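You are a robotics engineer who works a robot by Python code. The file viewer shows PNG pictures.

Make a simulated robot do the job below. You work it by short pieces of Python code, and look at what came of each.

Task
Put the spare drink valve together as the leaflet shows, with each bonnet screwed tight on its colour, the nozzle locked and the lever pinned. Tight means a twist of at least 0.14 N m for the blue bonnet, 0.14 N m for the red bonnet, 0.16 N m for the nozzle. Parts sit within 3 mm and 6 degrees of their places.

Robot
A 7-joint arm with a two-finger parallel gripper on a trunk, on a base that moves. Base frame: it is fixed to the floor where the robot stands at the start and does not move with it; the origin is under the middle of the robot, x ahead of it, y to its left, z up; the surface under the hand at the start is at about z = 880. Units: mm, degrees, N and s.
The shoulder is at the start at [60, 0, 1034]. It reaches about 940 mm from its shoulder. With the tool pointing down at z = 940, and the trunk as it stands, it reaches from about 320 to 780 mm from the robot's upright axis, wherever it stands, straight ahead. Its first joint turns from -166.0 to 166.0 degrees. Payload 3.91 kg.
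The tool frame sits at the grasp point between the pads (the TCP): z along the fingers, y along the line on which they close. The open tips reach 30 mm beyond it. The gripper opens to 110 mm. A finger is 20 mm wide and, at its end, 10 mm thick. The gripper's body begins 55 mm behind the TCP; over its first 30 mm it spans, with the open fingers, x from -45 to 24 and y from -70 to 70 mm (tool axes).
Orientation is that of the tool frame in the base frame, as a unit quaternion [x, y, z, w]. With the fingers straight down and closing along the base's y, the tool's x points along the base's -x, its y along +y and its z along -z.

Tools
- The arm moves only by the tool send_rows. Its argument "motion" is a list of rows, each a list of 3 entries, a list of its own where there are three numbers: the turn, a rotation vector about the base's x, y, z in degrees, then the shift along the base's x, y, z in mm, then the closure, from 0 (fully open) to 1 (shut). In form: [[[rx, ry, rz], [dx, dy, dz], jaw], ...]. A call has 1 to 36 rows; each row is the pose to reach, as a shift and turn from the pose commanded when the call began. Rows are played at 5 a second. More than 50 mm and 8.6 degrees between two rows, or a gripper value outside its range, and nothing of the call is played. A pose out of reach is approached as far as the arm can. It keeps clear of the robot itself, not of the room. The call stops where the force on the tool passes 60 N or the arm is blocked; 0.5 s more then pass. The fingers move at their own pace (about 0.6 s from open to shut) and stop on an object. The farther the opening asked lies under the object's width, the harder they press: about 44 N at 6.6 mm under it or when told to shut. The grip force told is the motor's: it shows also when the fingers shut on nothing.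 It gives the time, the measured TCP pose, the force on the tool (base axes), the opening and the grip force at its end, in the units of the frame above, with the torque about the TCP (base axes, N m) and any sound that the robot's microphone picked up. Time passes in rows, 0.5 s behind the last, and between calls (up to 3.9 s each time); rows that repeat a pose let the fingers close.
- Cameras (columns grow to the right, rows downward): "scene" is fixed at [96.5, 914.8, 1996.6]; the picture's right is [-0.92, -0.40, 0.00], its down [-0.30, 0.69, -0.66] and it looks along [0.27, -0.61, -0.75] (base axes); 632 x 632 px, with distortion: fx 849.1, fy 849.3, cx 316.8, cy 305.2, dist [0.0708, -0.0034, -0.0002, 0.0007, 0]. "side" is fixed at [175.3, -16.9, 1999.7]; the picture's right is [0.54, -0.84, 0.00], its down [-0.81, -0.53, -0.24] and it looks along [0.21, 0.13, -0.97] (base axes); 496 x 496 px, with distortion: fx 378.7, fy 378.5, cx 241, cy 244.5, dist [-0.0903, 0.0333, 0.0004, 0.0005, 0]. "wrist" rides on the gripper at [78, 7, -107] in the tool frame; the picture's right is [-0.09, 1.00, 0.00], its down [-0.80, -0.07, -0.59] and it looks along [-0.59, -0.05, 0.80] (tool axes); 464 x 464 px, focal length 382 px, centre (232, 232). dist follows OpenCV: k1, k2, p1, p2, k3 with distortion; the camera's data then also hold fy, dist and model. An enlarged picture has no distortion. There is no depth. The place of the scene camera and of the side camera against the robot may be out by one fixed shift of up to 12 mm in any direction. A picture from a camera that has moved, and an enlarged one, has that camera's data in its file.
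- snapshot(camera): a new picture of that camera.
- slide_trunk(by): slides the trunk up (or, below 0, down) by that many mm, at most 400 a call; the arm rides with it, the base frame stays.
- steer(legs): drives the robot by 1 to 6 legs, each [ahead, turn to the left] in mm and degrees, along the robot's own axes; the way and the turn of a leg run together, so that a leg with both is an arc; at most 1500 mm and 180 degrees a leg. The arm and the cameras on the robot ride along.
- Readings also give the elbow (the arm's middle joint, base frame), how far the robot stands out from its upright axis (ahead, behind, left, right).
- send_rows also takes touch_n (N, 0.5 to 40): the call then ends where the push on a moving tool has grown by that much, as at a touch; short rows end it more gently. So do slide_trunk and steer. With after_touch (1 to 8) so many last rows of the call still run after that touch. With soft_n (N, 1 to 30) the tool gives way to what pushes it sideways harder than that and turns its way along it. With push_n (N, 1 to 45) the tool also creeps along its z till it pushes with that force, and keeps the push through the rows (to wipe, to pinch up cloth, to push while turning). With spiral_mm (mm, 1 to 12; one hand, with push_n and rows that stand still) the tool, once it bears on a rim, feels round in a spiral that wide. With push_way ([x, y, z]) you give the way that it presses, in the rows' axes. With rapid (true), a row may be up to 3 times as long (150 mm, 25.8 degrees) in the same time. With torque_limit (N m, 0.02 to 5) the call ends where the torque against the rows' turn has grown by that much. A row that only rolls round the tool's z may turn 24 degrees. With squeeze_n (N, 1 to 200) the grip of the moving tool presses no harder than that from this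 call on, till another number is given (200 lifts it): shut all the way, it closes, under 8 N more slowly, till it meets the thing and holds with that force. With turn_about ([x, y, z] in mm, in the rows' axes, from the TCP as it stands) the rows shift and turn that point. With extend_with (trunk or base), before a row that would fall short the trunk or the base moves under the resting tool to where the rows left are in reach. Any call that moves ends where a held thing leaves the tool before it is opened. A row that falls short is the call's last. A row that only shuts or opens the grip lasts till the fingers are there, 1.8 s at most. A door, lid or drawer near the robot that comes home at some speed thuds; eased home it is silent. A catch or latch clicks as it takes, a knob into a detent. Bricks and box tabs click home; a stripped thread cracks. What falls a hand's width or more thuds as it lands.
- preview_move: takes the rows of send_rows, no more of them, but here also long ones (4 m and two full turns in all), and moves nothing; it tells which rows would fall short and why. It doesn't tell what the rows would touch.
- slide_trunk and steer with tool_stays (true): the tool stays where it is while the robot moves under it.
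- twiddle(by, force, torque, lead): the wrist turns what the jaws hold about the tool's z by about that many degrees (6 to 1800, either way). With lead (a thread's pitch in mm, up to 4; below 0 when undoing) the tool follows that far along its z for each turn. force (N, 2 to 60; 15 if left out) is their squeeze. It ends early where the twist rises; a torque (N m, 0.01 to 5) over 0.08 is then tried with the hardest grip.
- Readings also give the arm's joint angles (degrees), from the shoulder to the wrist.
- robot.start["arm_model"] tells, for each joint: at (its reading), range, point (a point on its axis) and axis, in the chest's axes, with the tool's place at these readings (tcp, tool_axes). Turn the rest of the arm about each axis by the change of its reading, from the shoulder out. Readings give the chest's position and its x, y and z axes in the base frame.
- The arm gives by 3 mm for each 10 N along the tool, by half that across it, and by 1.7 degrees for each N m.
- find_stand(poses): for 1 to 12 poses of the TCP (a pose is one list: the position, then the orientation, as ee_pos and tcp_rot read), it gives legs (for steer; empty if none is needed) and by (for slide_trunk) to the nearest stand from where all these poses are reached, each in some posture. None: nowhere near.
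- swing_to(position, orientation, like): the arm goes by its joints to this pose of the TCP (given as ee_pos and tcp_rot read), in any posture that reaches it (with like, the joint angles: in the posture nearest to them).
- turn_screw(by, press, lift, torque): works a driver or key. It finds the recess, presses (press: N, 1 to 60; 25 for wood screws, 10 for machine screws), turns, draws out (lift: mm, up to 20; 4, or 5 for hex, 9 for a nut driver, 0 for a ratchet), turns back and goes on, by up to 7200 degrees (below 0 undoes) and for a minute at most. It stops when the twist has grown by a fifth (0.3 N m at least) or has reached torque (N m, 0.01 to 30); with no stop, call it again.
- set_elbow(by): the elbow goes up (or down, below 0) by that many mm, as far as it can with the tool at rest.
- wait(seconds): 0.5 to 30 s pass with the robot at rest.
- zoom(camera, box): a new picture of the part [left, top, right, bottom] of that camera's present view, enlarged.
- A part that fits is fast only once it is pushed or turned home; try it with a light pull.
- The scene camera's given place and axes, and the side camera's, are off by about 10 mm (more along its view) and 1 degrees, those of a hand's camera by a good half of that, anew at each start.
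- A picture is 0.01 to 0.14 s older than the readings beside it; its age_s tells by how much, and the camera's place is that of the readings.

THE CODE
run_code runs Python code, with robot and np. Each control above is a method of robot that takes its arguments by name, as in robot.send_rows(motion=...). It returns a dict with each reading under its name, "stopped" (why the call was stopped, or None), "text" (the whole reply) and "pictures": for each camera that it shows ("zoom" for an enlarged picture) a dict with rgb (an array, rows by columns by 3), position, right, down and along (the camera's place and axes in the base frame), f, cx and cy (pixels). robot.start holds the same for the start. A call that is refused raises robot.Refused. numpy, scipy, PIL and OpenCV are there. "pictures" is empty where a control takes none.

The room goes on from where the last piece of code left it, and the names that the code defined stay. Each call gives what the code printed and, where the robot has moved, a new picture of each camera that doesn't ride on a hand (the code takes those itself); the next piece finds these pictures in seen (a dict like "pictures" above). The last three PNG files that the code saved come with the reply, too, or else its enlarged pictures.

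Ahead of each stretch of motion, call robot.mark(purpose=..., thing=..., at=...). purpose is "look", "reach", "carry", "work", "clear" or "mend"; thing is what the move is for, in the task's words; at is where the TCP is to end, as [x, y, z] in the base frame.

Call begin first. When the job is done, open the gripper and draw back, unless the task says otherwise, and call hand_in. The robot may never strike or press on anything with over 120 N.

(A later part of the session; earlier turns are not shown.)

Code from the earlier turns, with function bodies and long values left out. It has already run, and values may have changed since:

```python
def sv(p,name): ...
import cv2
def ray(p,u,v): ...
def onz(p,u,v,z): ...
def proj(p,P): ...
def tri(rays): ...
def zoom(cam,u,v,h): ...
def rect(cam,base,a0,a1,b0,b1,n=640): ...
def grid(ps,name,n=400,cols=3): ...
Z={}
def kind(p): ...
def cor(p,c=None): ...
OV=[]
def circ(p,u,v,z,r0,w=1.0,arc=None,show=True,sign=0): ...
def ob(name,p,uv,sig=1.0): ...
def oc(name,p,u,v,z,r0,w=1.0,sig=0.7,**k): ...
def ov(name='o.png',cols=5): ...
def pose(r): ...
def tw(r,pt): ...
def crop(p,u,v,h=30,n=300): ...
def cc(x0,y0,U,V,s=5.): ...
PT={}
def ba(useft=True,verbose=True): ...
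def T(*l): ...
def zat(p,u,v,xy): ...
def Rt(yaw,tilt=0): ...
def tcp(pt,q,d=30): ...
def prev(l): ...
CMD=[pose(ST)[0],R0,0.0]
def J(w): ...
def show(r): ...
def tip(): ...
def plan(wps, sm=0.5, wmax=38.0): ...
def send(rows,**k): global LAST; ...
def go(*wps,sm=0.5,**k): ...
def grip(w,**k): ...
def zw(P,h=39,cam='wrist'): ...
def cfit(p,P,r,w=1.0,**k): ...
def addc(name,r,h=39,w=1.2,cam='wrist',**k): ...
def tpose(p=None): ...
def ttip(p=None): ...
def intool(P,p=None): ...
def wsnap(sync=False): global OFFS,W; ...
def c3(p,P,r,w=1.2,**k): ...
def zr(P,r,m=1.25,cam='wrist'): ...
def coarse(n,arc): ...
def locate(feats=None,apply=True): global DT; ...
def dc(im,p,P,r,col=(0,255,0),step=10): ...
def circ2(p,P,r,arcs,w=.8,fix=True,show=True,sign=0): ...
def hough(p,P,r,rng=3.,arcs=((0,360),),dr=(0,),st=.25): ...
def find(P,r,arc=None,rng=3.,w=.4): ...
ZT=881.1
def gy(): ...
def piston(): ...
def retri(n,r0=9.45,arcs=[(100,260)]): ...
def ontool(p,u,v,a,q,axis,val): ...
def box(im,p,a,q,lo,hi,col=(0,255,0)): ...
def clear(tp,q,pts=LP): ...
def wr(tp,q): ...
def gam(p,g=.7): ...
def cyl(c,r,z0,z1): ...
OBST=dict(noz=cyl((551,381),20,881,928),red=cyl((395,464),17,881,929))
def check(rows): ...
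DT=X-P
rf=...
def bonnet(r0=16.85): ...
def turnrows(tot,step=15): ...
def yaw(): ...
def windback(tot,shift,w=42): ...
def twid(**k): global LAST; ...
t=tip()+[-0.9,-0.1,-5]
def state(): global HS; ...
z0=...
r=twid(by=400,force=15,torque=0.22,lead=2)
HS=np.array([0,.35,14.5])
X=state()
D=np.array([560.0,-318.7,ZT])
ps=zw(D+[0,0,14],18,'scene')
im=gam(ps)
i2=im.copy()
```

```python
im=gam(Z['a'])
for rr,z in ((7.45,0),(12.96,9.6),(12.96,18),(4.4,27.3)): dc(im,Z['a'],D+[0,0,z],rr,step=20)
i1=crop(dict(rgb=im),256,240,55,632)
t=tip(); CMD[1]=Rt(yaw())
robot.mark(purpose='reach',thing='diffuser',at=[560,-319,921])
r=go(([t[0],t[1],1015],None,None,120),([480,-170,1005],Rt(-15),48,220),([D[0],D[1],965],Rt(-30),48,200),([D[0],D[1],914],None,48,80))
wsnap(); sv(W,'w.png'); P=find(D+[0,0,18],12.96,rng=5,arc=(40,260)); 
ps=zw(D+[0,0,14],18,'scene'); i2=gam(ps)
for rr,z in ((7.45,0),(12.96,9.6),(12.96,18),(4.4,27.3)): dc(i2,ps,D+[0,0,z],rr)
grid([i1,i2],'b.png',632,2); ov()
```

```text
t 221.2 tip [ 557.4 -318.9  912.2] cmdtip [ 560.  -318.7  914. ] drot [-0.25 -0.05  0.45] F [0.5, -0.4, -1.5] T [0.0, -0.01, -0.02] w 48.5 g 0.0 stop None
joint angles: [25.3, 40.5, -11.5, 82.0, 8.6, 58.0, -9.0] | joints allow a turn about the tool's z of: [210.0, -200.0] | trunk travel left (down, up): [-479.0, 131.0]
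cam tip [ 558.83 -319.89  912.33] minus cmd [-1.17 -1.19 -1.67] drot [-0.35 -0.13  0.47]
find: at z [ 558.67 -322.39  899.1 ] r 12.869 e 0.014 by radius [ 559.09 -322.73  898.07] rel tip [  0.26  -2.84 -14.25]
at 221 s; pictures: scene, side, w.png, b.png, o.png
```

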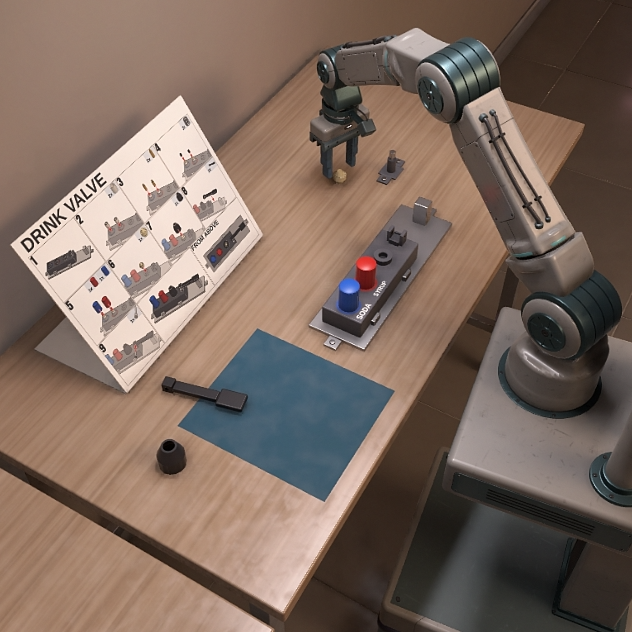

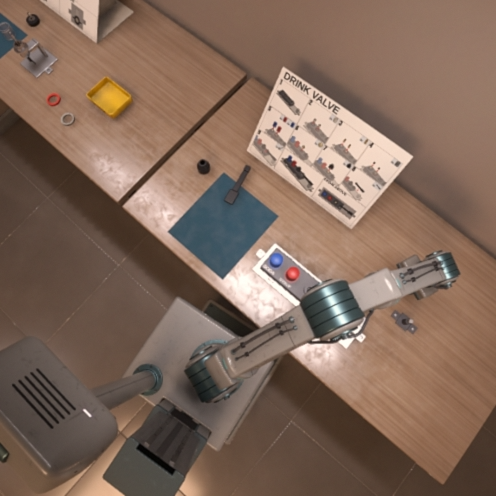

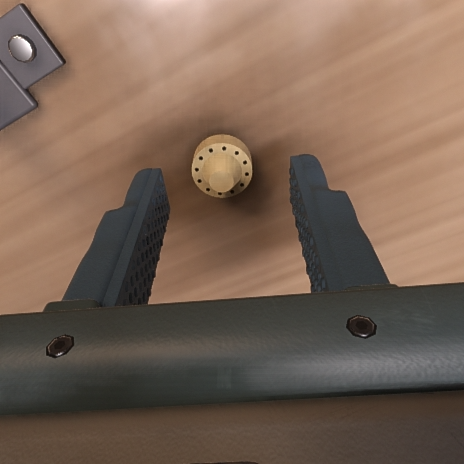

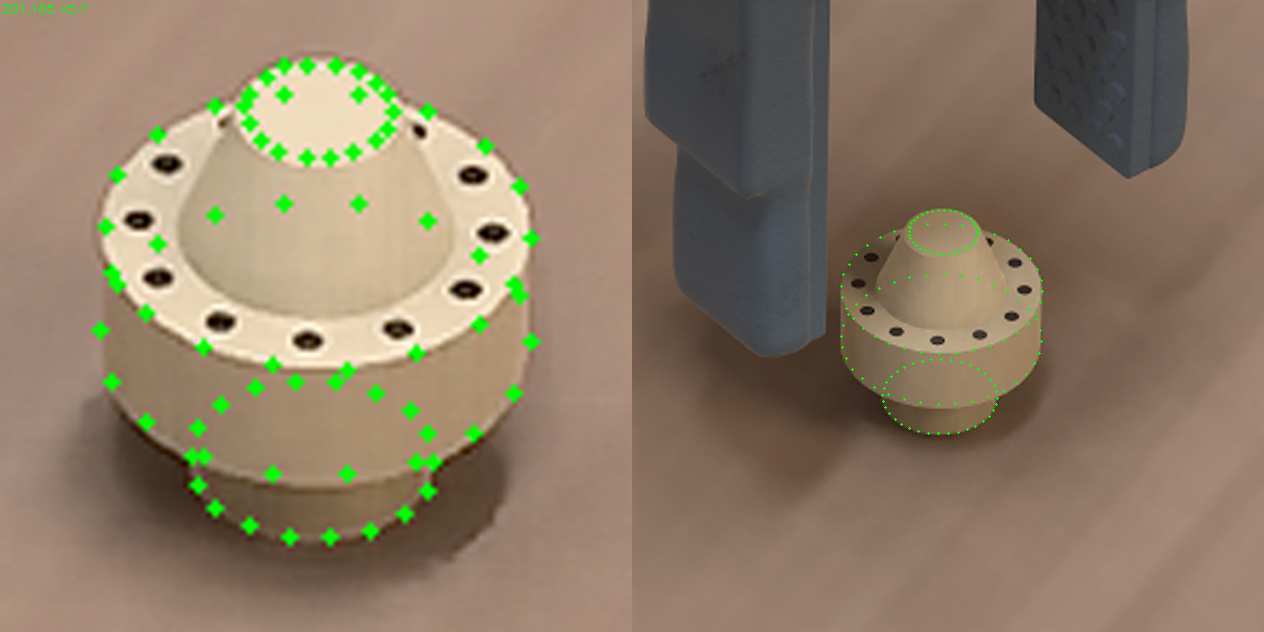

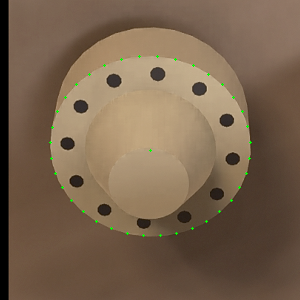

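```python
t=tip()+(P-ttip())+[0,0,-7]-gy()
r=go((t+[0,0,10],None,None,30),(t,None,None,35),sm=.25)
r=grip(0,squeeze_n=20)
wsnap(); P=find(ttip()+gy()+[0,0,7],12.96,rng=2,arc=(70,230)); HS=intool(P); print(HS)
if 22<r['gripper_width']<27:
    q=Rt(-30,0); b=PT['pn']-q.apply([HS[0],HS[1],0]); t=tip()
    wp=(([t[0],t[1],955],None,None,150),([520,-265,1000],None,None,200),([b[0],b[1],1000],q,None,200),([b[0],b[1],957],None,None,60))
    robot.mark(purpose='carry',thing='diffuser',at=[b[0],b[1],971])
    r=go(*wp)
    wsnap(); sv(W,'w.png'); locate((('rr',20.8,(130,260)),('pn',16.35,(70,230))))
    def diffuser():
        a,q=tpose(); P=find(a+q.apply(HS),12.96,rng=1,arc=(70,230)); ps=zw(P+DT,25,'scene'); c1,r1,e1=circ2(ps,P+DT,12.96,[(130,260)],.7); sv(dict(rgb=gam(ps)),'a.png')
        o=cor(W)['position']; d=P-o; d/=np.linalg.norm(d); X,e=tri([r1,(o+DT,d)]); print('wrist',P+DT,'scene',c1,'tri',X,e,'in tool',intool(X-DT)); return X
    X=diffuser(); print(PT['pn']-X); ov()
```

```text
t 222.5 tip [ 557.  -322.8  891. ] cmdtip [ 560.1 -321.8  892.7] drot [-0.25 -0.05  0.45] F [-0.2, 0.7, -0.2] T [-0.03, -0.01, 0.02] w 48.5 g 0.1 stop None
joint angles: [25.7, 42.3, -11.2, 82.6, 8.9, 55.7, -9.4] | joints allow a turn about the tool's z of: [210.0, -200.0] | trunk travel left (down, up): [-479.0, 131.0]
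t 224.2 tip [ 556.6 -322.7  891.3] cmdtip [ 560.1 -321.8  892.7] drot [-0.28 -0.16 -0.02] F [-0.4, -0.1, 0.4] T [0.02, -0.03, 0.01] w 24.2 g 17.5 stop None
mean force: [0.02, -0.1, -0.31] | joint angles: [25.7, 42.2, -11.3, 82.7, 9.0, 55.7, -9.1] | joints allow a turn about the tool's z of: [210.0, -200.0] | trunk travel left (down, up): [-479.0, 131.0]
cam tip [ 559.52 -322.34  889.91] minus cmd [-0.57 -0.5  -2.83] drot [-0.26 -0.18  0.04]
find: at z [ 559.87 -322.24  896.91] r 12.908 e 0.016 by radius [ 560.11 -322.42  896.4 ] rel tip [ 0.6  -0.08  6.49]
[-0.587  0.217 23.513]
t 227.7 tip [388.5 -99.5 955.2] cmdtip [390.9 -99.6 957. ] drot [-0.28 -0.16 -0.02] F [0.6, -0.1, 0.2] T [0.03, 0.01, 0.0] w 24.2 g 16.7 stop None
joint angles: [8.1, 4.5, -9.0, 130.3, 0.6, 45.0, 12.5] | joints allow a turn about the tool's z of: [160.0, -180.0] | trunk travel left (down, up): [-479.0, 131.0]
cam tip [389.96 -98.2  955.01] minus cmd [-0.98  1.36 -1.99] drot [-0.31 -0.14  0.09]
rr [ 1.18 -0.83  0.  ] r 20.041 e 0.102 t by radius [-3.87  0.17  6.02]
pn [ 3.5  -2.22  0.  ] r 18.970 e 0.154 t by radius [  5.45  -4.49 -20.65]
DT [-1.1   1.13 -2.83] [1.08, 1.08] true tip [388.86 -97.07 952.18] minus cmd [-2.08  2.48 -4.82]
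find: at z [390.6  -98.29 961.5 ] r 12.989 e 0.014 by radius [390.47 -98.18 961.78] rel tip [0.5  0.02 6.78]
wrist [389.366 -97.056 958.955] scene [390.139 -96.795 958.955] tri [390.134 -97.518 958.001] [0.29, 0.29] in tool [-1.351  0.226 24.184]
[  1.423  -2.144 -19.616]
at 228 s; pictures: scene, side, w.png, a.png, o.png
```

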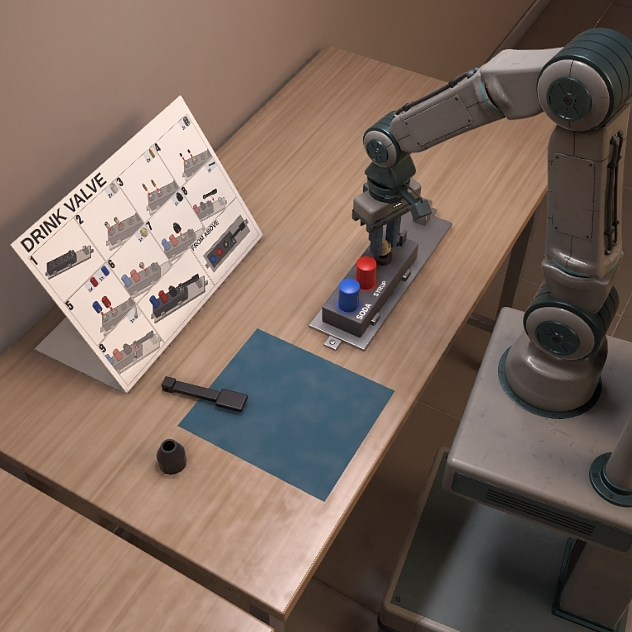

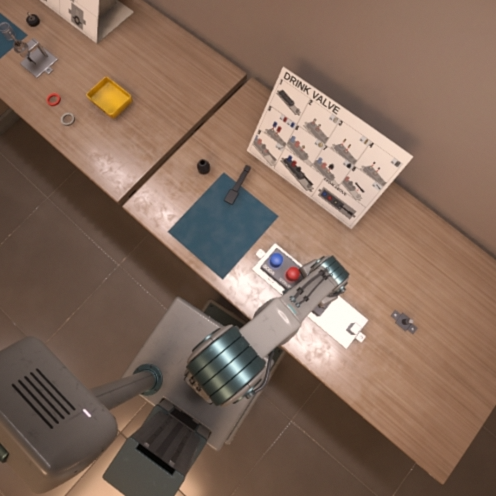

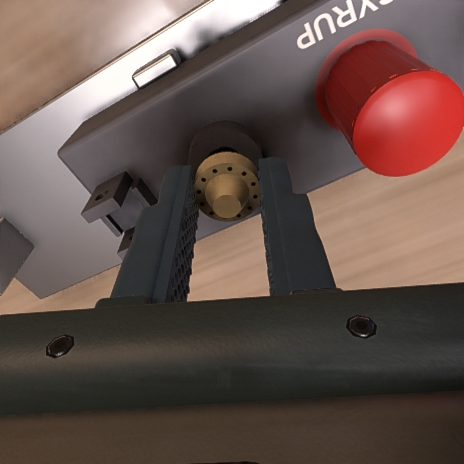

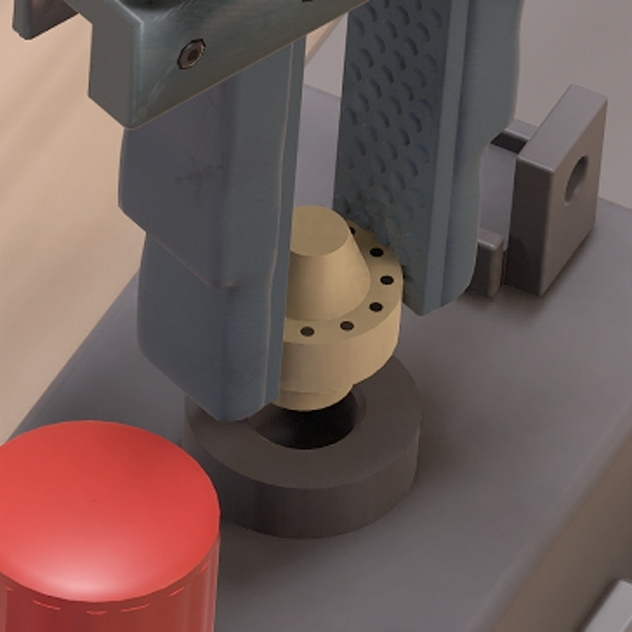

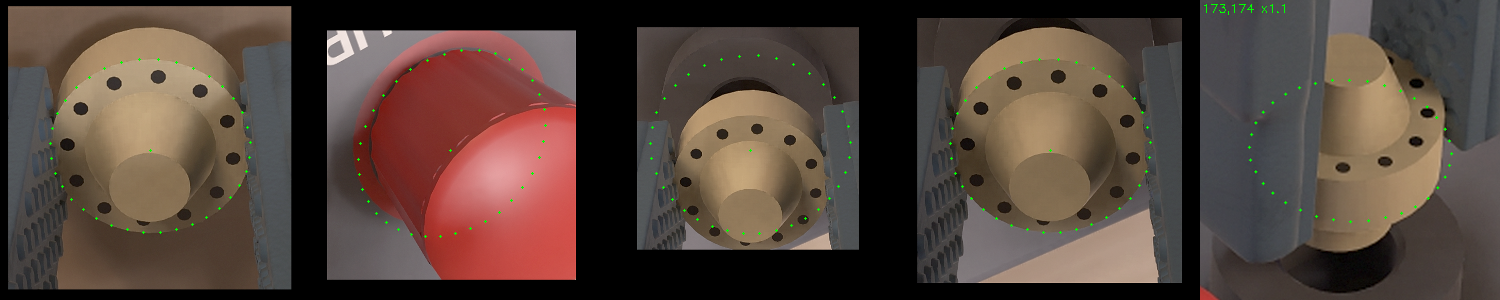

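```python
PT['tr']=np.array([400.07,-34.87,975.1]); PT['tb']=np.array([407.8,24.15,975.2])
def locate2(feats,apply=True,g=(0,0,0)):
    global DT
    rays=[]; DT=np.array(g,float); rng=5
    for n,r0,arc in feats:
        X=find(PT[n]-DT,r0,arc=arc,rng=rng); o=cor(W)['position']; d=X-o; d/=np.linalg.norm(d); rays.append((PT[n],d)); print(n,'t by radius',PT[n]-X)
        if len(rays)==1: DT=PT[n]-X
        rng=1
    if len(rays)>1: o2,e=tri(rays); DT=o2-o; print(e)
    print('DT',DT.round(2),'true tip',(ttip()+DT).round(2),'minus cmd',(ttip()+DT-tip()).round(2))
    if apply: CMD[0]=tcp(ttip()+DT,CMD[1])
locate2((('tr',16.85,(130,400)),('pn',16.35,(80,220))))
X=diffuser(); print(PT['pn']-X); ov()
```

```text
find: at z [397.4  -34.68 975.1 ] r 16.634 e 0.018 by radius [398.27 -34.44 973.63] rel tip [ 8.3  63.76 18.63]
tr t by radius [ 1.801 -0.429  1.465]
find: at z [390.07 -99.26 936.92] r 16.310 e 0.015 by radius [390.22 -99.37 936.55] rel tip [  0.25  -1.17 -18.45]
pn t by radius [ 1.34  -0.29   1.832]
[0.14, 0.14]
DT [ 1.56 -0.42  1.63] true tip [391.52 -98.62 956.63] minus cmd [ 2.66 -1.55  4.45]
find: at z [390.61 -98.29 961.5 ] r 12.993 e 0.013 by radius [390.45 -98.18 961.81] rel tip [0.49 0.03 6.81]
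wrist [392.011 -98.594 963.441] scene [392.086 -98.959 963.441] tri [391.88  -98.467 963.885] [0.08, 0.08] in tool [-0.269  0.285 22.748]
[ -0.323  -1.195 -25.5  ]
at 228 s; pictures: a.png, o.png
```

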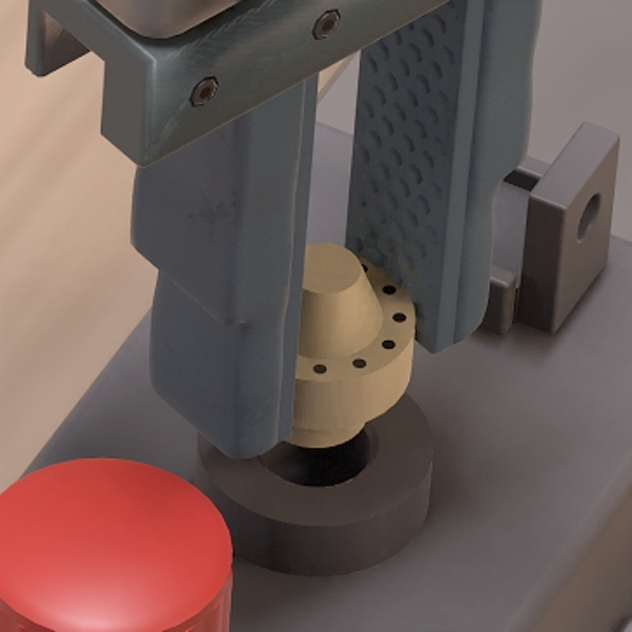

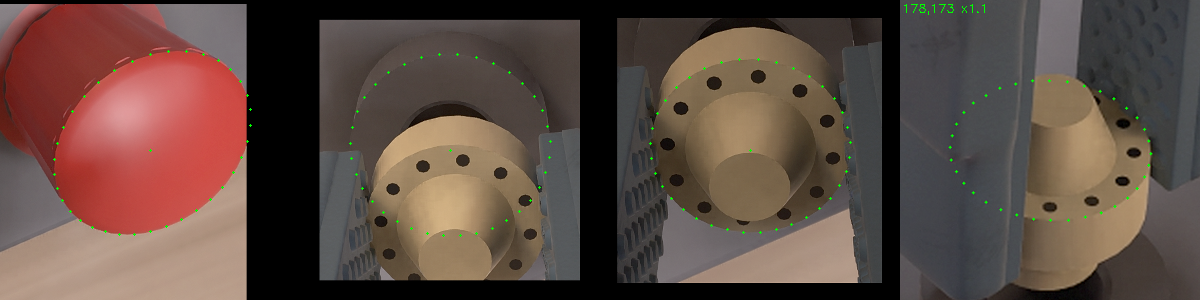

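```python
t=tip()+[-0.4,-1.1,-3]
r=go((t,None,None,10),(t-[0,0,13.5],None,None,15),sm=.25,touch_n=9)
wsnap(); locate2((('pn',16.35,(80,220)),),apply=bool(r['stopped']),g=(1.5,0,1.5)); X=diffuser(); print(PT['pn']-X); ov()
```

```text
t 229.6 tip [ 387.4 -100.4  939.6] cmdtip [391.1 -99.7 940.1] drot [-0.31 -0.27 -0.02] F [0.4, -0.1, 1.5] T [-0.03, 0.02, -0.01] w 24.2 g 16.9 stop None
joint angles: [8.4, 6.2, -9.0, 131.4, 1.1, 42.1, 11.9] | joints allow a turn about the tool's z of: [160.0, -190.0] | trunk travel left (down, up): [-479.0, 131.0]
cam tip [ 388.91 -100.72  939.72] minus cmd [-2.22 -1.   -0.42] drot [-0.3  -0.16 -0.03]
find: at z [ 389.66 -100.85  936.88] r 13.083 e 0.014 by radius [ 404.75 -112.12  903.01] rel tip [ 15.84 -11.4  -36.71]
pn t by radius [-13.19   12.455  35.377]
DT [-13.19  12.46  35.38] true tip [375.72 -88.26 975.09] minus cmd [-15.41  11.46  34.96]
find: at z [ 389.53 -100.8   946.21] r 12.982 e 0.015 by radius [ 389.43 -100.72  946.42] rel tip [ 0.52 -0.01  6.7 ]
wrist [376.239 -88.269 981.794] scene [376.89  -88.272 981.794] tri [376.765 -88.56  981.302] [0.27, 0.27] in tool [-1.09   0.247 23.797]
[ 14.792 -11.102 -42.917]
at 230 s; pictures: scene, side, a.png, o.png
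```

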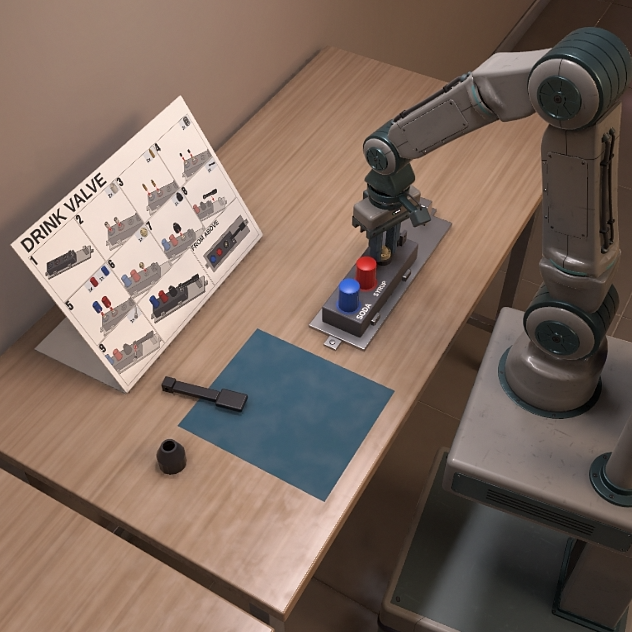

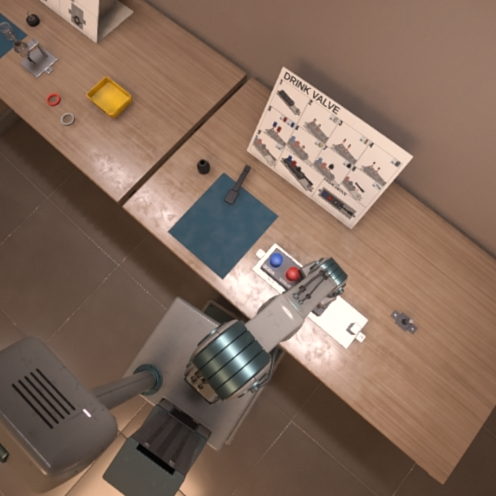

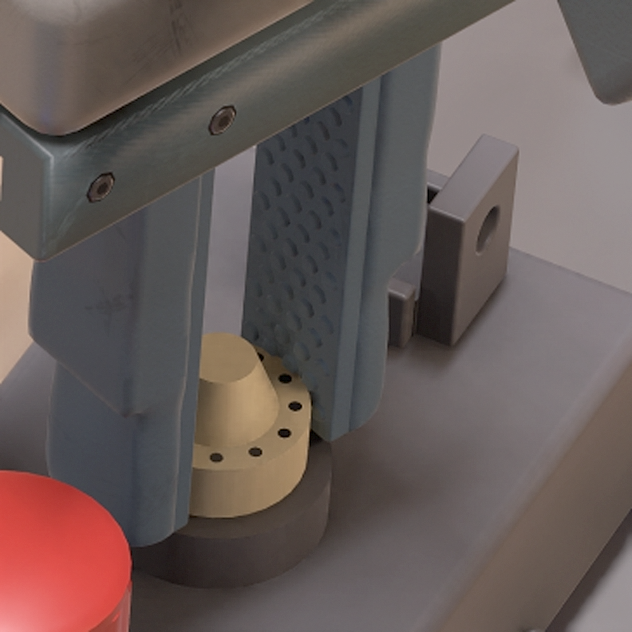

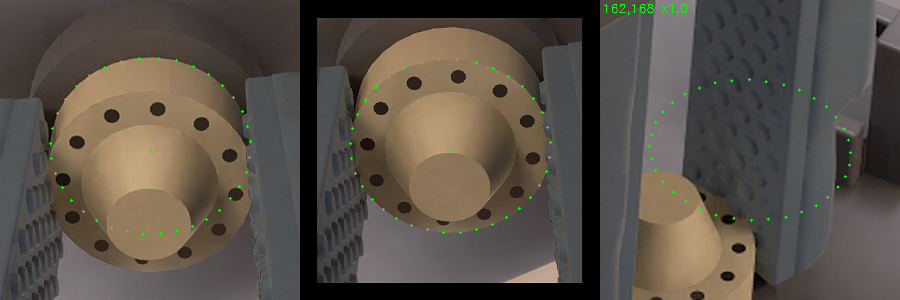

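```python
N=np.array([551.2,381.0,927.5]); t=tip(); del OBST['noz']
robot.mark(purpose='clear',thing='diffuser',at=list(CMD[0]))
grip(38)
robot.mark(purpose='reach',thing='nozzle',at=[551,381,919])
wp=(([t[0],t[1],1015],None,None,130),([470,60,1015],Rt(15),62,230),([N[0],N[1]-10,990],Rt(85),62,230),([N[0],N[1],960],None,62,130),([N[0],N[1],930],None,62,80))
rows=plan(wp,wmax=42); check(rows); r=send(rows)
wsnap(); sv(W,'w.png'); P=find(N,11.93,rng=5); ov()
ps=Z['d']; im=gam(ps)
for rr,z in ((20,0),(20,23),(11.93,46.4)): dc(im,ps,[N[0],N[1],ZT+z],rr)
pw=zw(P-[0,0,25],70); i2=gam(pw)
for rr,z in ((20,0),(20,23),(11.93,46.4)): dc(i2,pw,P+[0,0,z-46.4],rr)
grid([crop(dict(rgb=im),125,520,110,632),i2],'a.png',632,2)
```

```text
t 230.2 tip [ 388.3 -101.1  938.3] cmdtip [391.1 -99.7 940.1] drot [-0.31 -0.27 -0.02] F [-0.9, -0.6, -0.4] T [-0.02, 0.04, 0.02] w 38.5 g 0.0 stop None
mean force: [0.05, 0.32, 1.34] | joint angles: [8.4, 6.3, -9.0, 131.5, 1.1, 41.9, 11.9] | joints allow a turn about the tool's z of: [160.0, -190.0] | trunk travel left (down, up): [-479.0, 131.0] | heard: snap
rows 23 {'leaf': (121, 22)} wrist 376 641
t 235.3 tip [548.5 380.4 927.8] cmdtip [551.2 381.  930. ] drot [0.41 0.06 0.06] F [-0.8, 0.5, 1.0] T [0.05, 0.0, 0.01] w 62.3 g 0.2 stop None
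joint angles: [-25.9, 44.7, 20.8, 73.2, -15.8, 64.6, -37.2] | joints allow a turn about the tool's z of: [250.0, -150.0] | trunk travel left (down, up): [-479.0, 131.0]
cam tip [547.57 381.59 927.34] minus cmd [-3.63  0.59 -2.66] drot [ 0.24 -0.05  0.09]
find: at z [549.41 381.76 927.5 ] r 11.614 e 0.009 by radius [549.87 383.75 923.89] rel tip [ 2.29  2.15 -3.45]
at 235 s; pictures: scene, side, w.png, o.png, a.png
```

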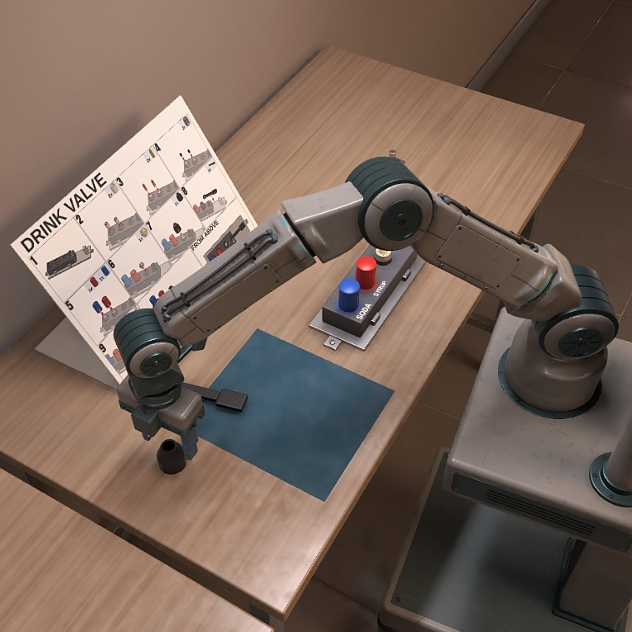

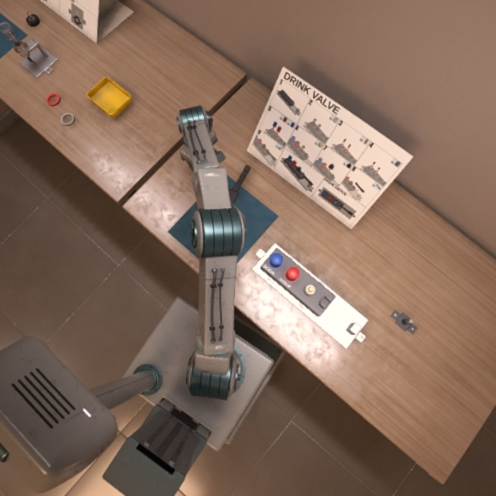

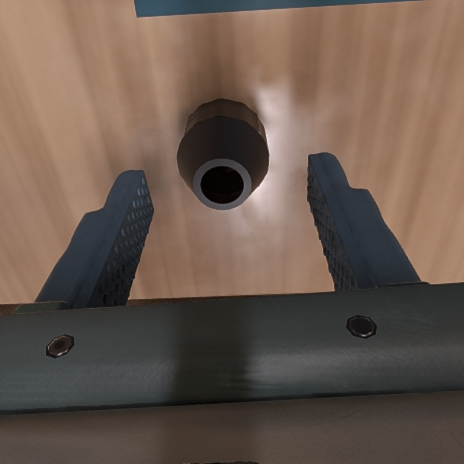

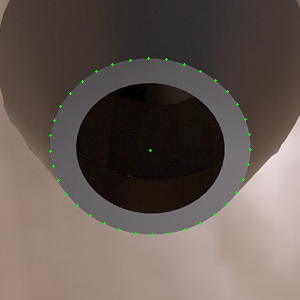

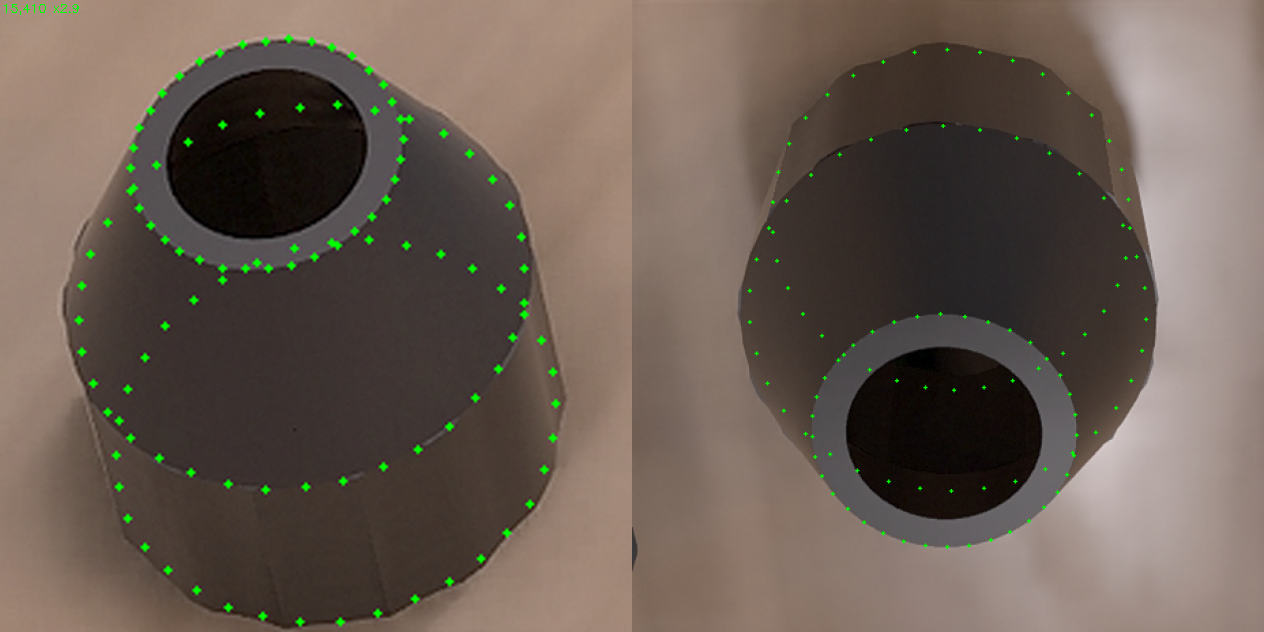

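```python
e2=(PT['pr']-PT['pb']); e2[2]=0; e2/=np.linalg.norm(e2); e1=np.array([-e2[1],e2[0],0]); print(e1,e2,np.degrees(np.arctan2(e1[1],e1[0])))
O=np.array([*PT['pn'][:2],0.])
def V(a,b,z): return O+a*e1+b*e2+[0,0,z]
def iV(P): P=np.array(P)-O; return np.array([P@e1,P@e2,P[2]]).round(2)
pd=zw(V(0,25,945),20,'side'); ps=zw(V(0,0,945),25,'scene'); im=gam(ps); dc(im,ps,V(0,0,947.5),12.96); i3=gam(pd); dc(i3,pd,V(0,0,947.5),12.96)
for nm,w_,s_ in (('near ear top out,+y',(249,612-464),(306,1011-632)),('near ear top out,-y',(121,607-464),(329,980-632)),('far ear top out,+y',(277,834-464),(215,984-632)),('far ear top out -y',(158,831-464),(243,948-632)),('far ear in +y',(276,798-464),(229,988-632)),('hole near',(199,595-464),(315,1017-632)),('hole far',(228,777-464),(243,989-632))):
    X,e=T(('w4',*w_),('c',*s_)); print(nm,iV(X),e)
grid([im,i3,crop(dict(rgb=gam(Z['c'])),270,378,70,632)],'a.png',632,3)
```

```text
[ 0.992 -0.13   0.   ] [-0.13  -0.992  0.   ] -7.4670249603186125
near ear top out,+y [-15.98  43.91 955.52] [0.25, 0.25]
near ear top out,-y [-15.32  62.12 953.23] [0.01, 0.01]
far ear top out,+y [ 15.59  45.76 950.38] [0.01, 0.01]
far ear top out -y [ 14.86  62.6  952.41] [0.28, 0.28]
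far ear in +y [ 10.12  44.65 952.09] [0.17, 0.17]
hole near [-15.44  53.68 944.49] [0.05, 0.05]
hole far [  9.24  53.32 944.99] [0.11, 0.11]
at 235 s; pictures: a.png
```

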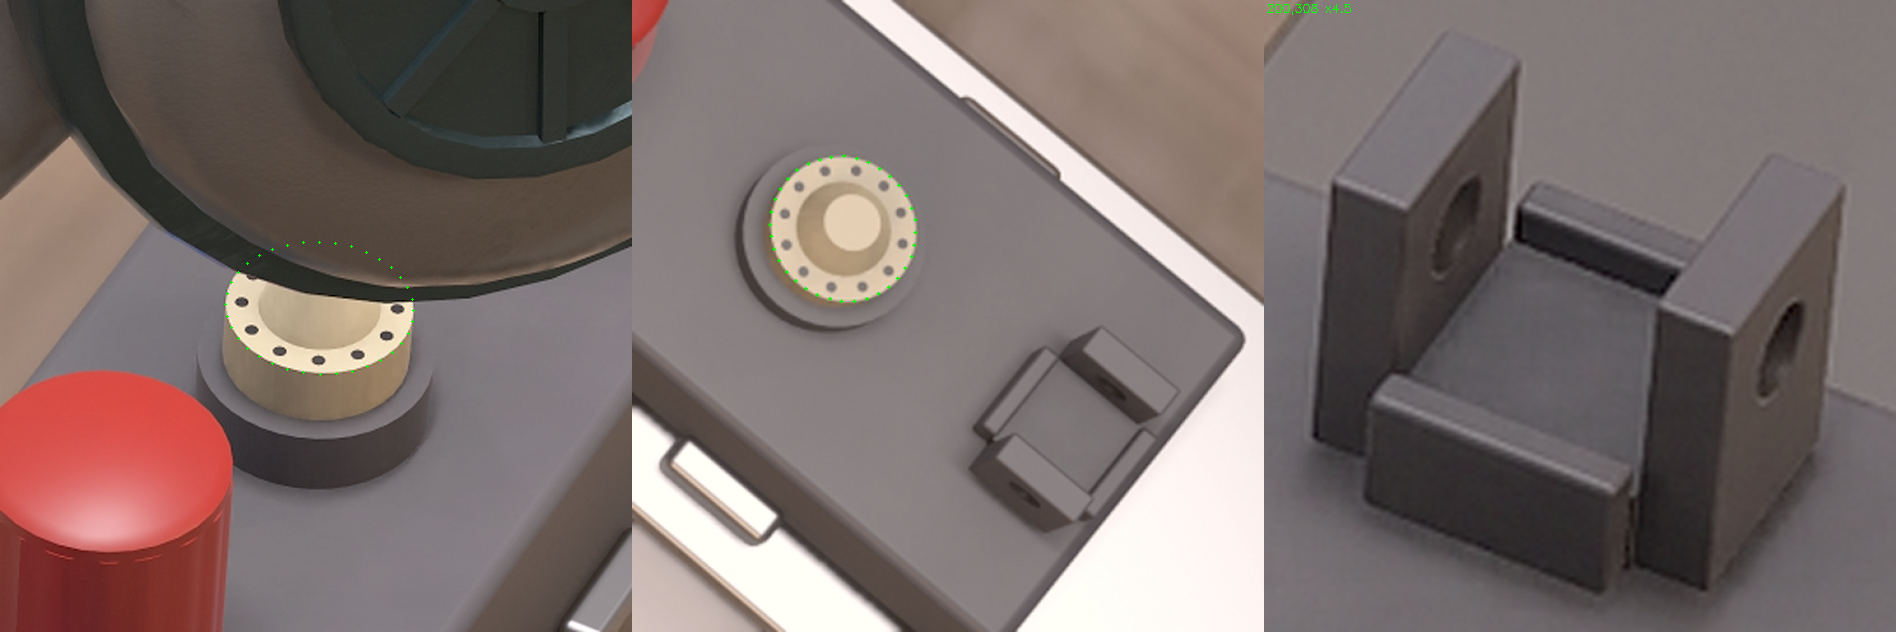

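```python
t=tip()+(P-ttip())+[0,-.4,-33.2]-gy()
r=go((t+[0,0,28],None,None,35),(t,None,None,55),sm=.3)
r=grip(0,squeeze_n=30)
wsnap(); P=find(ttip()+gy()+[0,0,33.5],11.93,rng=2.5); HS=intool(P); print(HS)
if 37<r['gripper_width']<44:
    q=Rt(140,0); b=PT['pn']-q.apply([HS[0],HS[1],0])-[1,0,0]; t=tip()
    wp=(([t[0],t[1],955],None,None,150),([530,300,1012],Rt(90,0),None,220),([b[0]+10,b[1]+15,1018],q,None,240),([b[0],b[1],1000],q,None,100),([b[0],b[1],967],None,None,55))
    rows=plan(wp); check(rows); print(robot.preview_move(motion=rows)['text'])
    robot.mark(purpose='carry',thing='nozzle',at=[b[0],b[1],974])
    r=send(rows)
    wsnap(); sv(W,'w.png')
    a,q=tpose(); P=find(a+q.apply(HS),11.93,rng=1); print(intool(P))
    ps=zw(PT['pn']+[0,0,25],30,'scene'); im=gam(ps); sv(dict(rgb=im),'a.png'); ov()
```

```text
t 236.7 tip [550.4 382.6 892.6] cmdtip [553.8 382.7 893.4] drot [0.41 0.06 0.06] F [-0.7, -0.1, 0.3] T [0.0, -0.02, 0.01] w 62.3 g 0.0 stop None
joint angles: [-26.2, 47.4, 20.1, 74.5, -16.6, 60.7, -36.7] | joints allow a turn about the tool's z of: [250.0, -160.0] | trunk travel left (down, up): [-479.0, 131.0]
t 237.9 tip [549.8 382.1 892.3] cmdtip [553.8 382.7 893.4] drot [ 0.32 -0.01  0.06] F [0.5, 0.0, -0.5] T [0.01, -0.02, -0.01] w 40.3 g 26.9 stop None
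mean force: [0.25, 0.1, 0.14] | joint angles: [-26.2, 47.4, 20.1, 74.4, -16.6, 60.8, -36.8] | joints allow a turn about the tool's z of: [250.0, -160.0] | trunk travel left (down, up): [-479.0, 131.0]
cam tip [552.11 380.46 890.7 ] minus cmd [-1.73 -2.27 -2.65] drot [0.15 0.   0.04]
find: at z [551.92 381.26 924.2 ] r 11.847 e 0.008 by radius [552.03 381.77 923.5 ] rel tip [-0.08  1.32 32.8 ]
[-1.39   0.206 -2.796]
rows 20 {'leaf': (112, 0)} wrist 386 637
every row is in reach
t 242.4 tip [ 388.7 -101.5  964.9] cmdtip [ 391.8 -100.4  967. ] drot [0.15 0.07 0.12] F [0.2, 0.0, -0.4] T [0.02, -0.01, -0.01] w 40.6 g 26.6 stop None
joint angles: [29.7, 3.8, 12.9, 129.2, -1.0, 47.3, -156.2] | joints allow a turn about the tool's z of: [330.0, -10.0] | trunk travel left (down, up): [-479.0, 131.0]
cam tip [389.48 -99.55 965.47] minus cmd [-2.27  0.85 -1.53] drot [0.12 0.06 0.03]
find: at z [388.36 -98.9  998.27] r 11.931 e 0.009 by radius [388.37 -98.91 998.28] rel tip [-1.11  0.64 32.81]
[-1.332  0.193 -2.807]
at 242 s; pictures: scene, side, w.png, a.png, o.png
```

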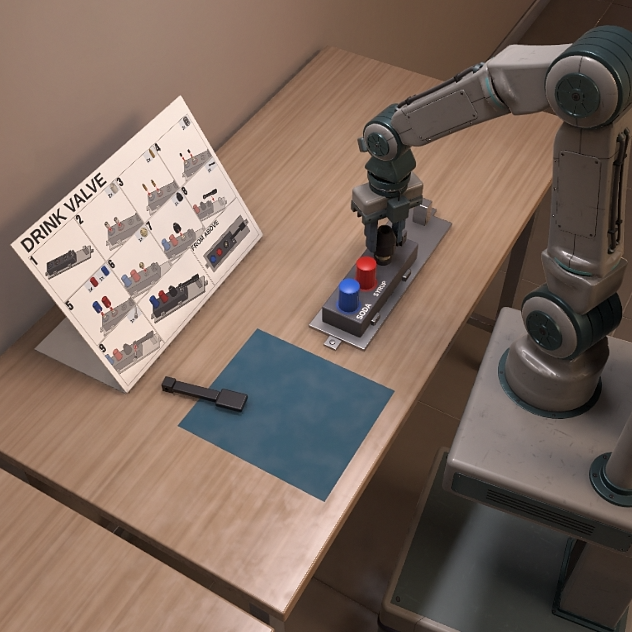

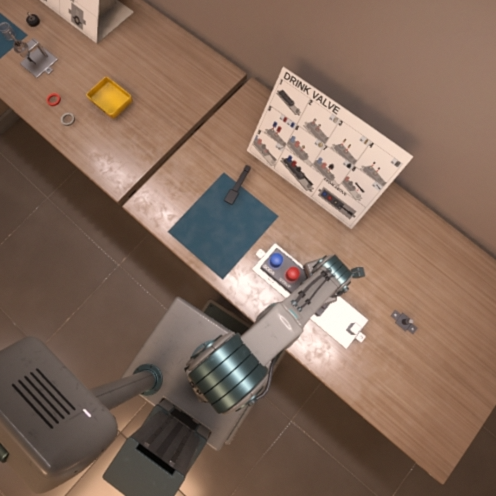

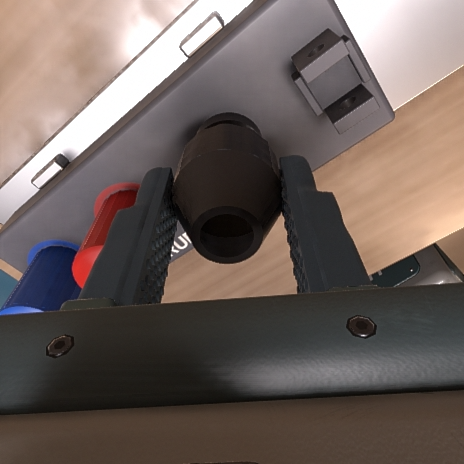

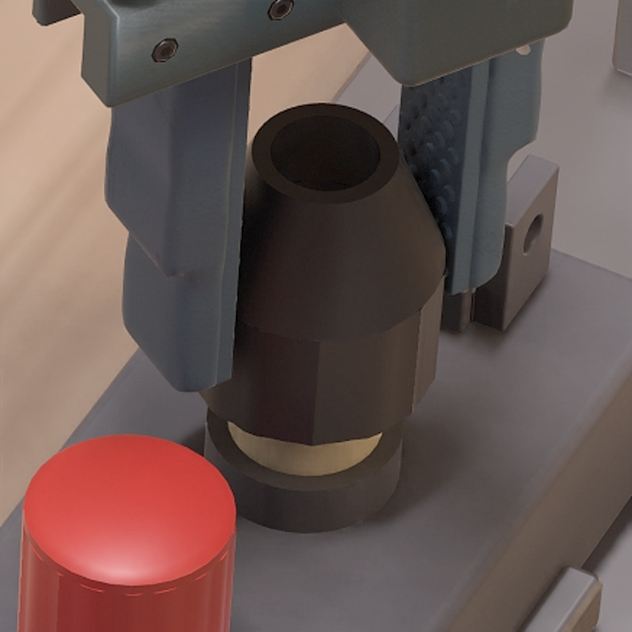

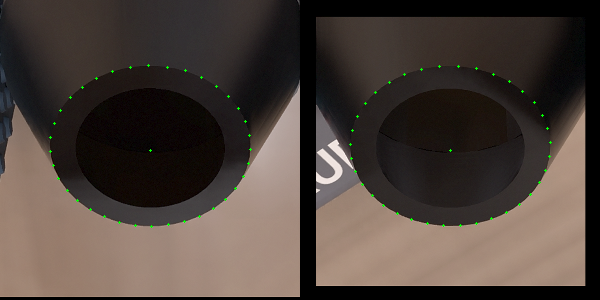

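```python
def nozzle(y=140,g=np.array([2.7,0,1.2]),boss=True):
    global DT
    a,q=tpose(); P=find(a+q.apply(HS),11.93,rng=1)
    ps=zw(P+g,30,'scene'); c1,_=hough(ps,P+g,11.93,3); c1,r1,e1_=circ2(ps,c1,11.93,[(0,360)],.4)
    rays=[(r1[0]-P,r1[1])]
    if boss:
        B=V(0,0,928.7); pw=zr(B-g,19); c2,_=hough(pw,B-g,16.35,2.5,[(180+y-50,180+y+50)]); c2,r2,e2_=circ2(pw,c2,16.35,[(180+y-50,180+y+50)],.4); rays.append((B-r2[0],r2[1]))
    else: rays.append((V(0,0,950)-P,np.array([0,0,1.])))
    DT,e=tri(rays); print('DT',DT,e,'nozzle top',P+DT,'off',(P+DT-PT['pn'])[:2],'tip',ttip()+DT,'cmd',tip()); return P+DT
X=nozzle(); ov()
pw=zw(V(0,53,945)-DT,60); im=gam(pw)
def vbox(im,p,lo,hi,sh=np.zeros(3),col=(0,255,0)):
    import itertools
    Vs=np.array([V(*v) for v in itertools.product(*zip(lo,hi))]); uv=proj(cor(p),Vs-sh)-.5
    for i in range(8):
        for j in range(i):
            if bin(i^j).count('1')==1: cv2.line(im,tuple((uv[i]*16).round().astype(int)),tuple((uv[j]*16).round().astype(int)),col,1,cv2.LINE_AA,4)
i0=im.copy(); vbox(im,pw,(9.3,44.6,928.7),(15.4,62.6,953.5),DT); vbox(im,pw,(-15.4,44.6,928.7),(-9.3,62.6,953.5),DT); Z['clv140']=pw; DT140=DT.copy()
grid([i0,im],'a.png',696,2)
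```

```text
find: at z [388.36 -98.9  998.27] r 11.931 e 0.009 by radius [388.37 -98.91 998.28] rel tip [-1.11  0.64 32.81]
DT [ 3.177 -0.134  1.705] [0.08, 0.08] nozzle top [391.546 -99.045 999.984] off [-0.011  0.617] tip [392.657 -99.686 967.174] cmd [ 391.754 -100.398  967.   ]
at 242 s; pictures: o.png, a.png
```

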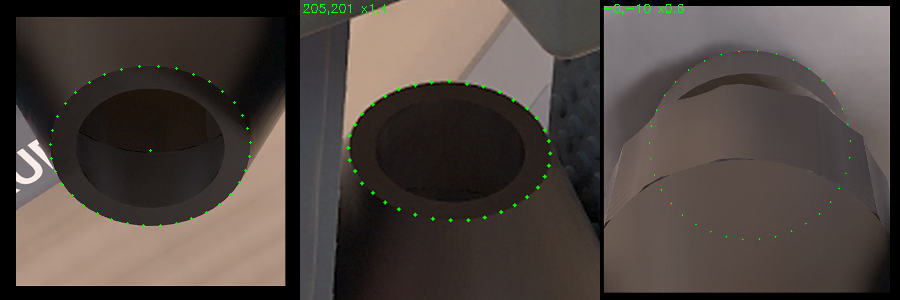

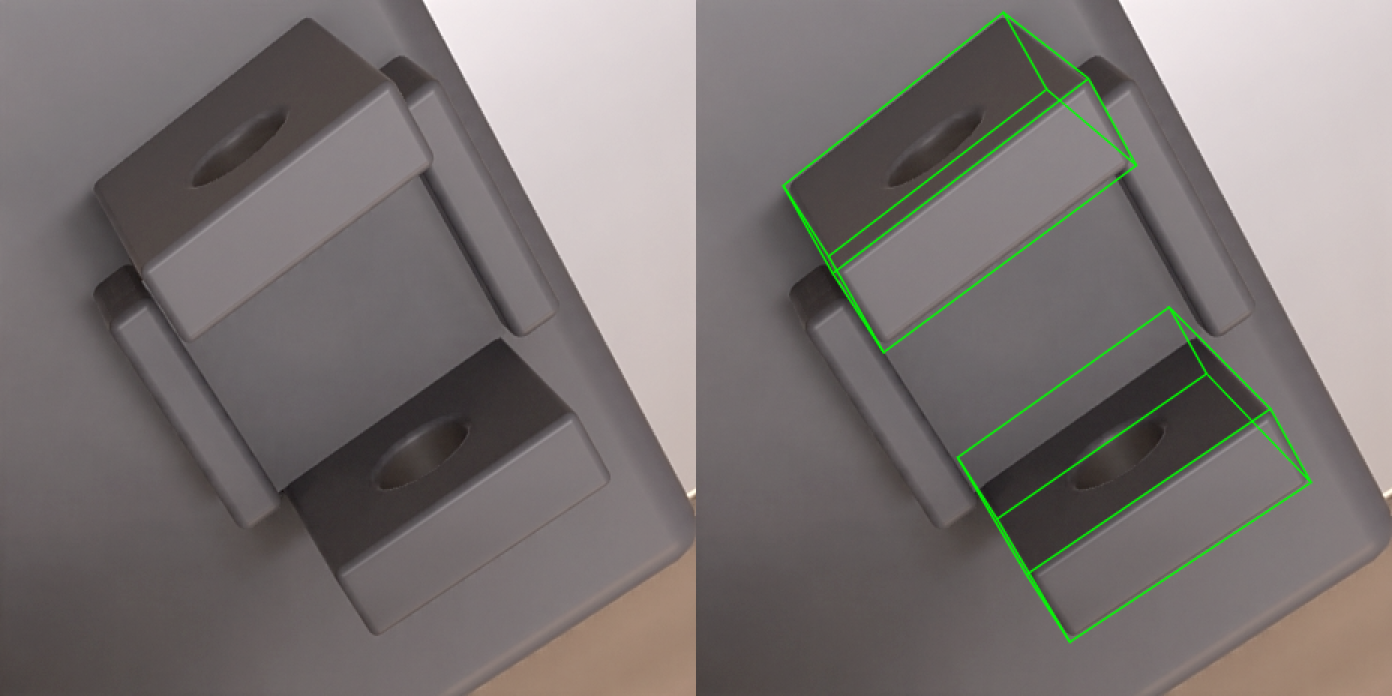

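```python
CMD[0]=tcp(ttip()+DT,CMD[1])
t=tip()+[0,-0.6,-6]
r=go((t,None,None,22),(t-[0,0,18],None,None,15),sm=.25,touch_n=9)
wsnap(); X=nozzle(boss=False); ov(); sv(W,'w.png')
ps=zw(PT['pn']+[0,0,15],30,'scene'); sv(dict(rgb=gam(ps)),'a.png')
```

```text
t 244.4 tip [ 389.4 -102.   943.1] cmdtip [ 392.7 -100.3  943.2] drot [0.08 0.22 0.12] F [0.0, 0.2, 2.5] T [0.0, 0.01, 0.01] w 40.6 g 26.5 stop None
joint angles: [29.4, 6.3, 12.8, 130.8, -1.9, 43.3, -155.4] | joints allow a turn about the tool's z of: [330.0, -20.0] | trunk travel left (down, up): [-479.0, 131.0]
cam tip [ 388.72 -100.4   941.89] minus cmd [-3.94 -0.12 -1.28] drot [0.17 0.13 0.12]
find: at z [387.7  -99.84 974.7 ] r 11.935 e 0.008 by radius [387.72 -99.87 974.74] rel tip [-1.    0.54 32.84]
DT [3.826 0.2   2.973] [0.01, 0.01] nozzle top [391.544 -99.666 977.711] off [-0.013 -0.004] tip [ 392.547 -100.202  944.867] cmd [ 392.657 -100.286  943.174]
at 244 s; pictures: scene, side, o.png, w.png, a.png
```

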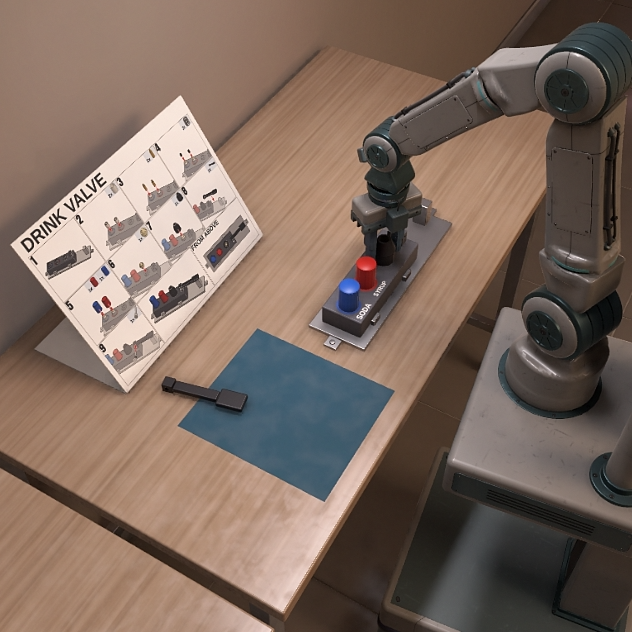

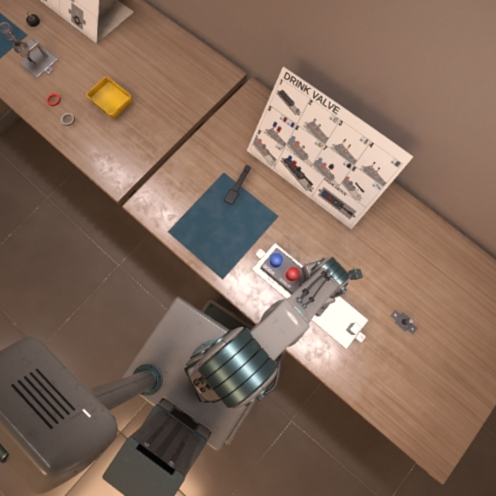

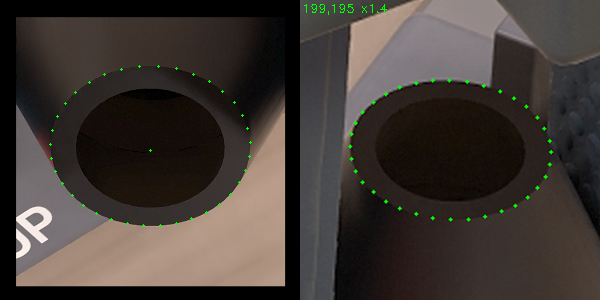

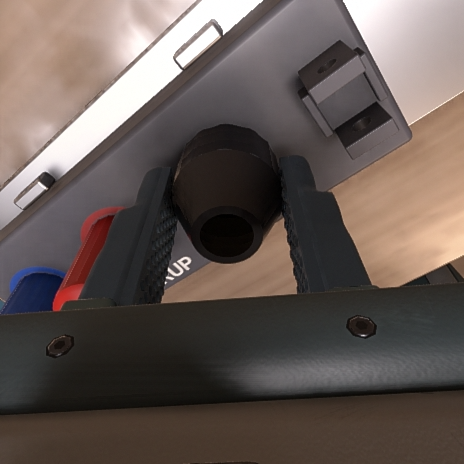

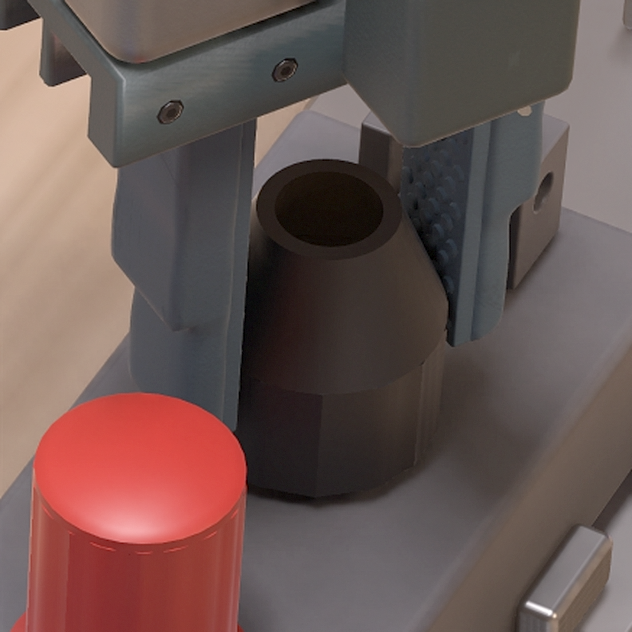

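```python
robot.mark(purpose='work',thing='nozzle',at=[392,-100,972])
ax=X-(ttip()+DT); ax[2]=0; ax=ax-gy(); print(ax)
r=send(turnrows(-200,6),push_n=4,torque_limit=0.11,squeeze_n=12,turn_about=ax.tolist())
wsnap(); print(yaw()); X=nozzle(boss=False); ov(); sv(W,'w.png')
ps=zw(PT['pn']+[0,0,15],30,'scene'); sv(dict(rgb=gam(ps)),'a.png')
```

```text
[-0.778  0.804  0.   ]
t 250.7 tip [ 386.9 -100.5  940.4] cmdtip [ 386.9 -100.5  940.4] drot [0. 0. 0.] F [-0.6, 0.0, -0.2] T [0.02, -0.01, -0.14] w 40.6 g 13.2 stop stopped in row 29: the torque grew by the amount asked; the commanded pose is now the measured one
joint angles: [15.8, 5.8, -1.3, 131.7, -0.1, 42.0, 2.8] | joints allow a turn about the tool's z of: [170.0, -180.0] | trunk travel left (down, up): [-479.0, 131.0] | stopped in row 29: the torque grew by the amount asked; the commanded pose is now the measured one
cam tip [ 388.4  -100.51  941.09] minus cmd [1.49 0.01 0.68] drot [ 0.17 -0.04 -0.15]
-19.583130339674845
find: at z [ 389.9  -100.86  973.89] r 11.930 e 0.009 by radius [ 389.9  -100.86  973.89] rel tip [ 1.51 -0.36 32.81]
DT [1.693 1.214 1.093] [0.04, 0.04] nozzle top [391.596 -99.65  974.986] off [0.04  0.012] tip [390.089 -99.292 942.179] cmd [ 386.906 -100.518  940.402]
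at 251 s; pictures: scene, side, o.png, w.png, a.png
```

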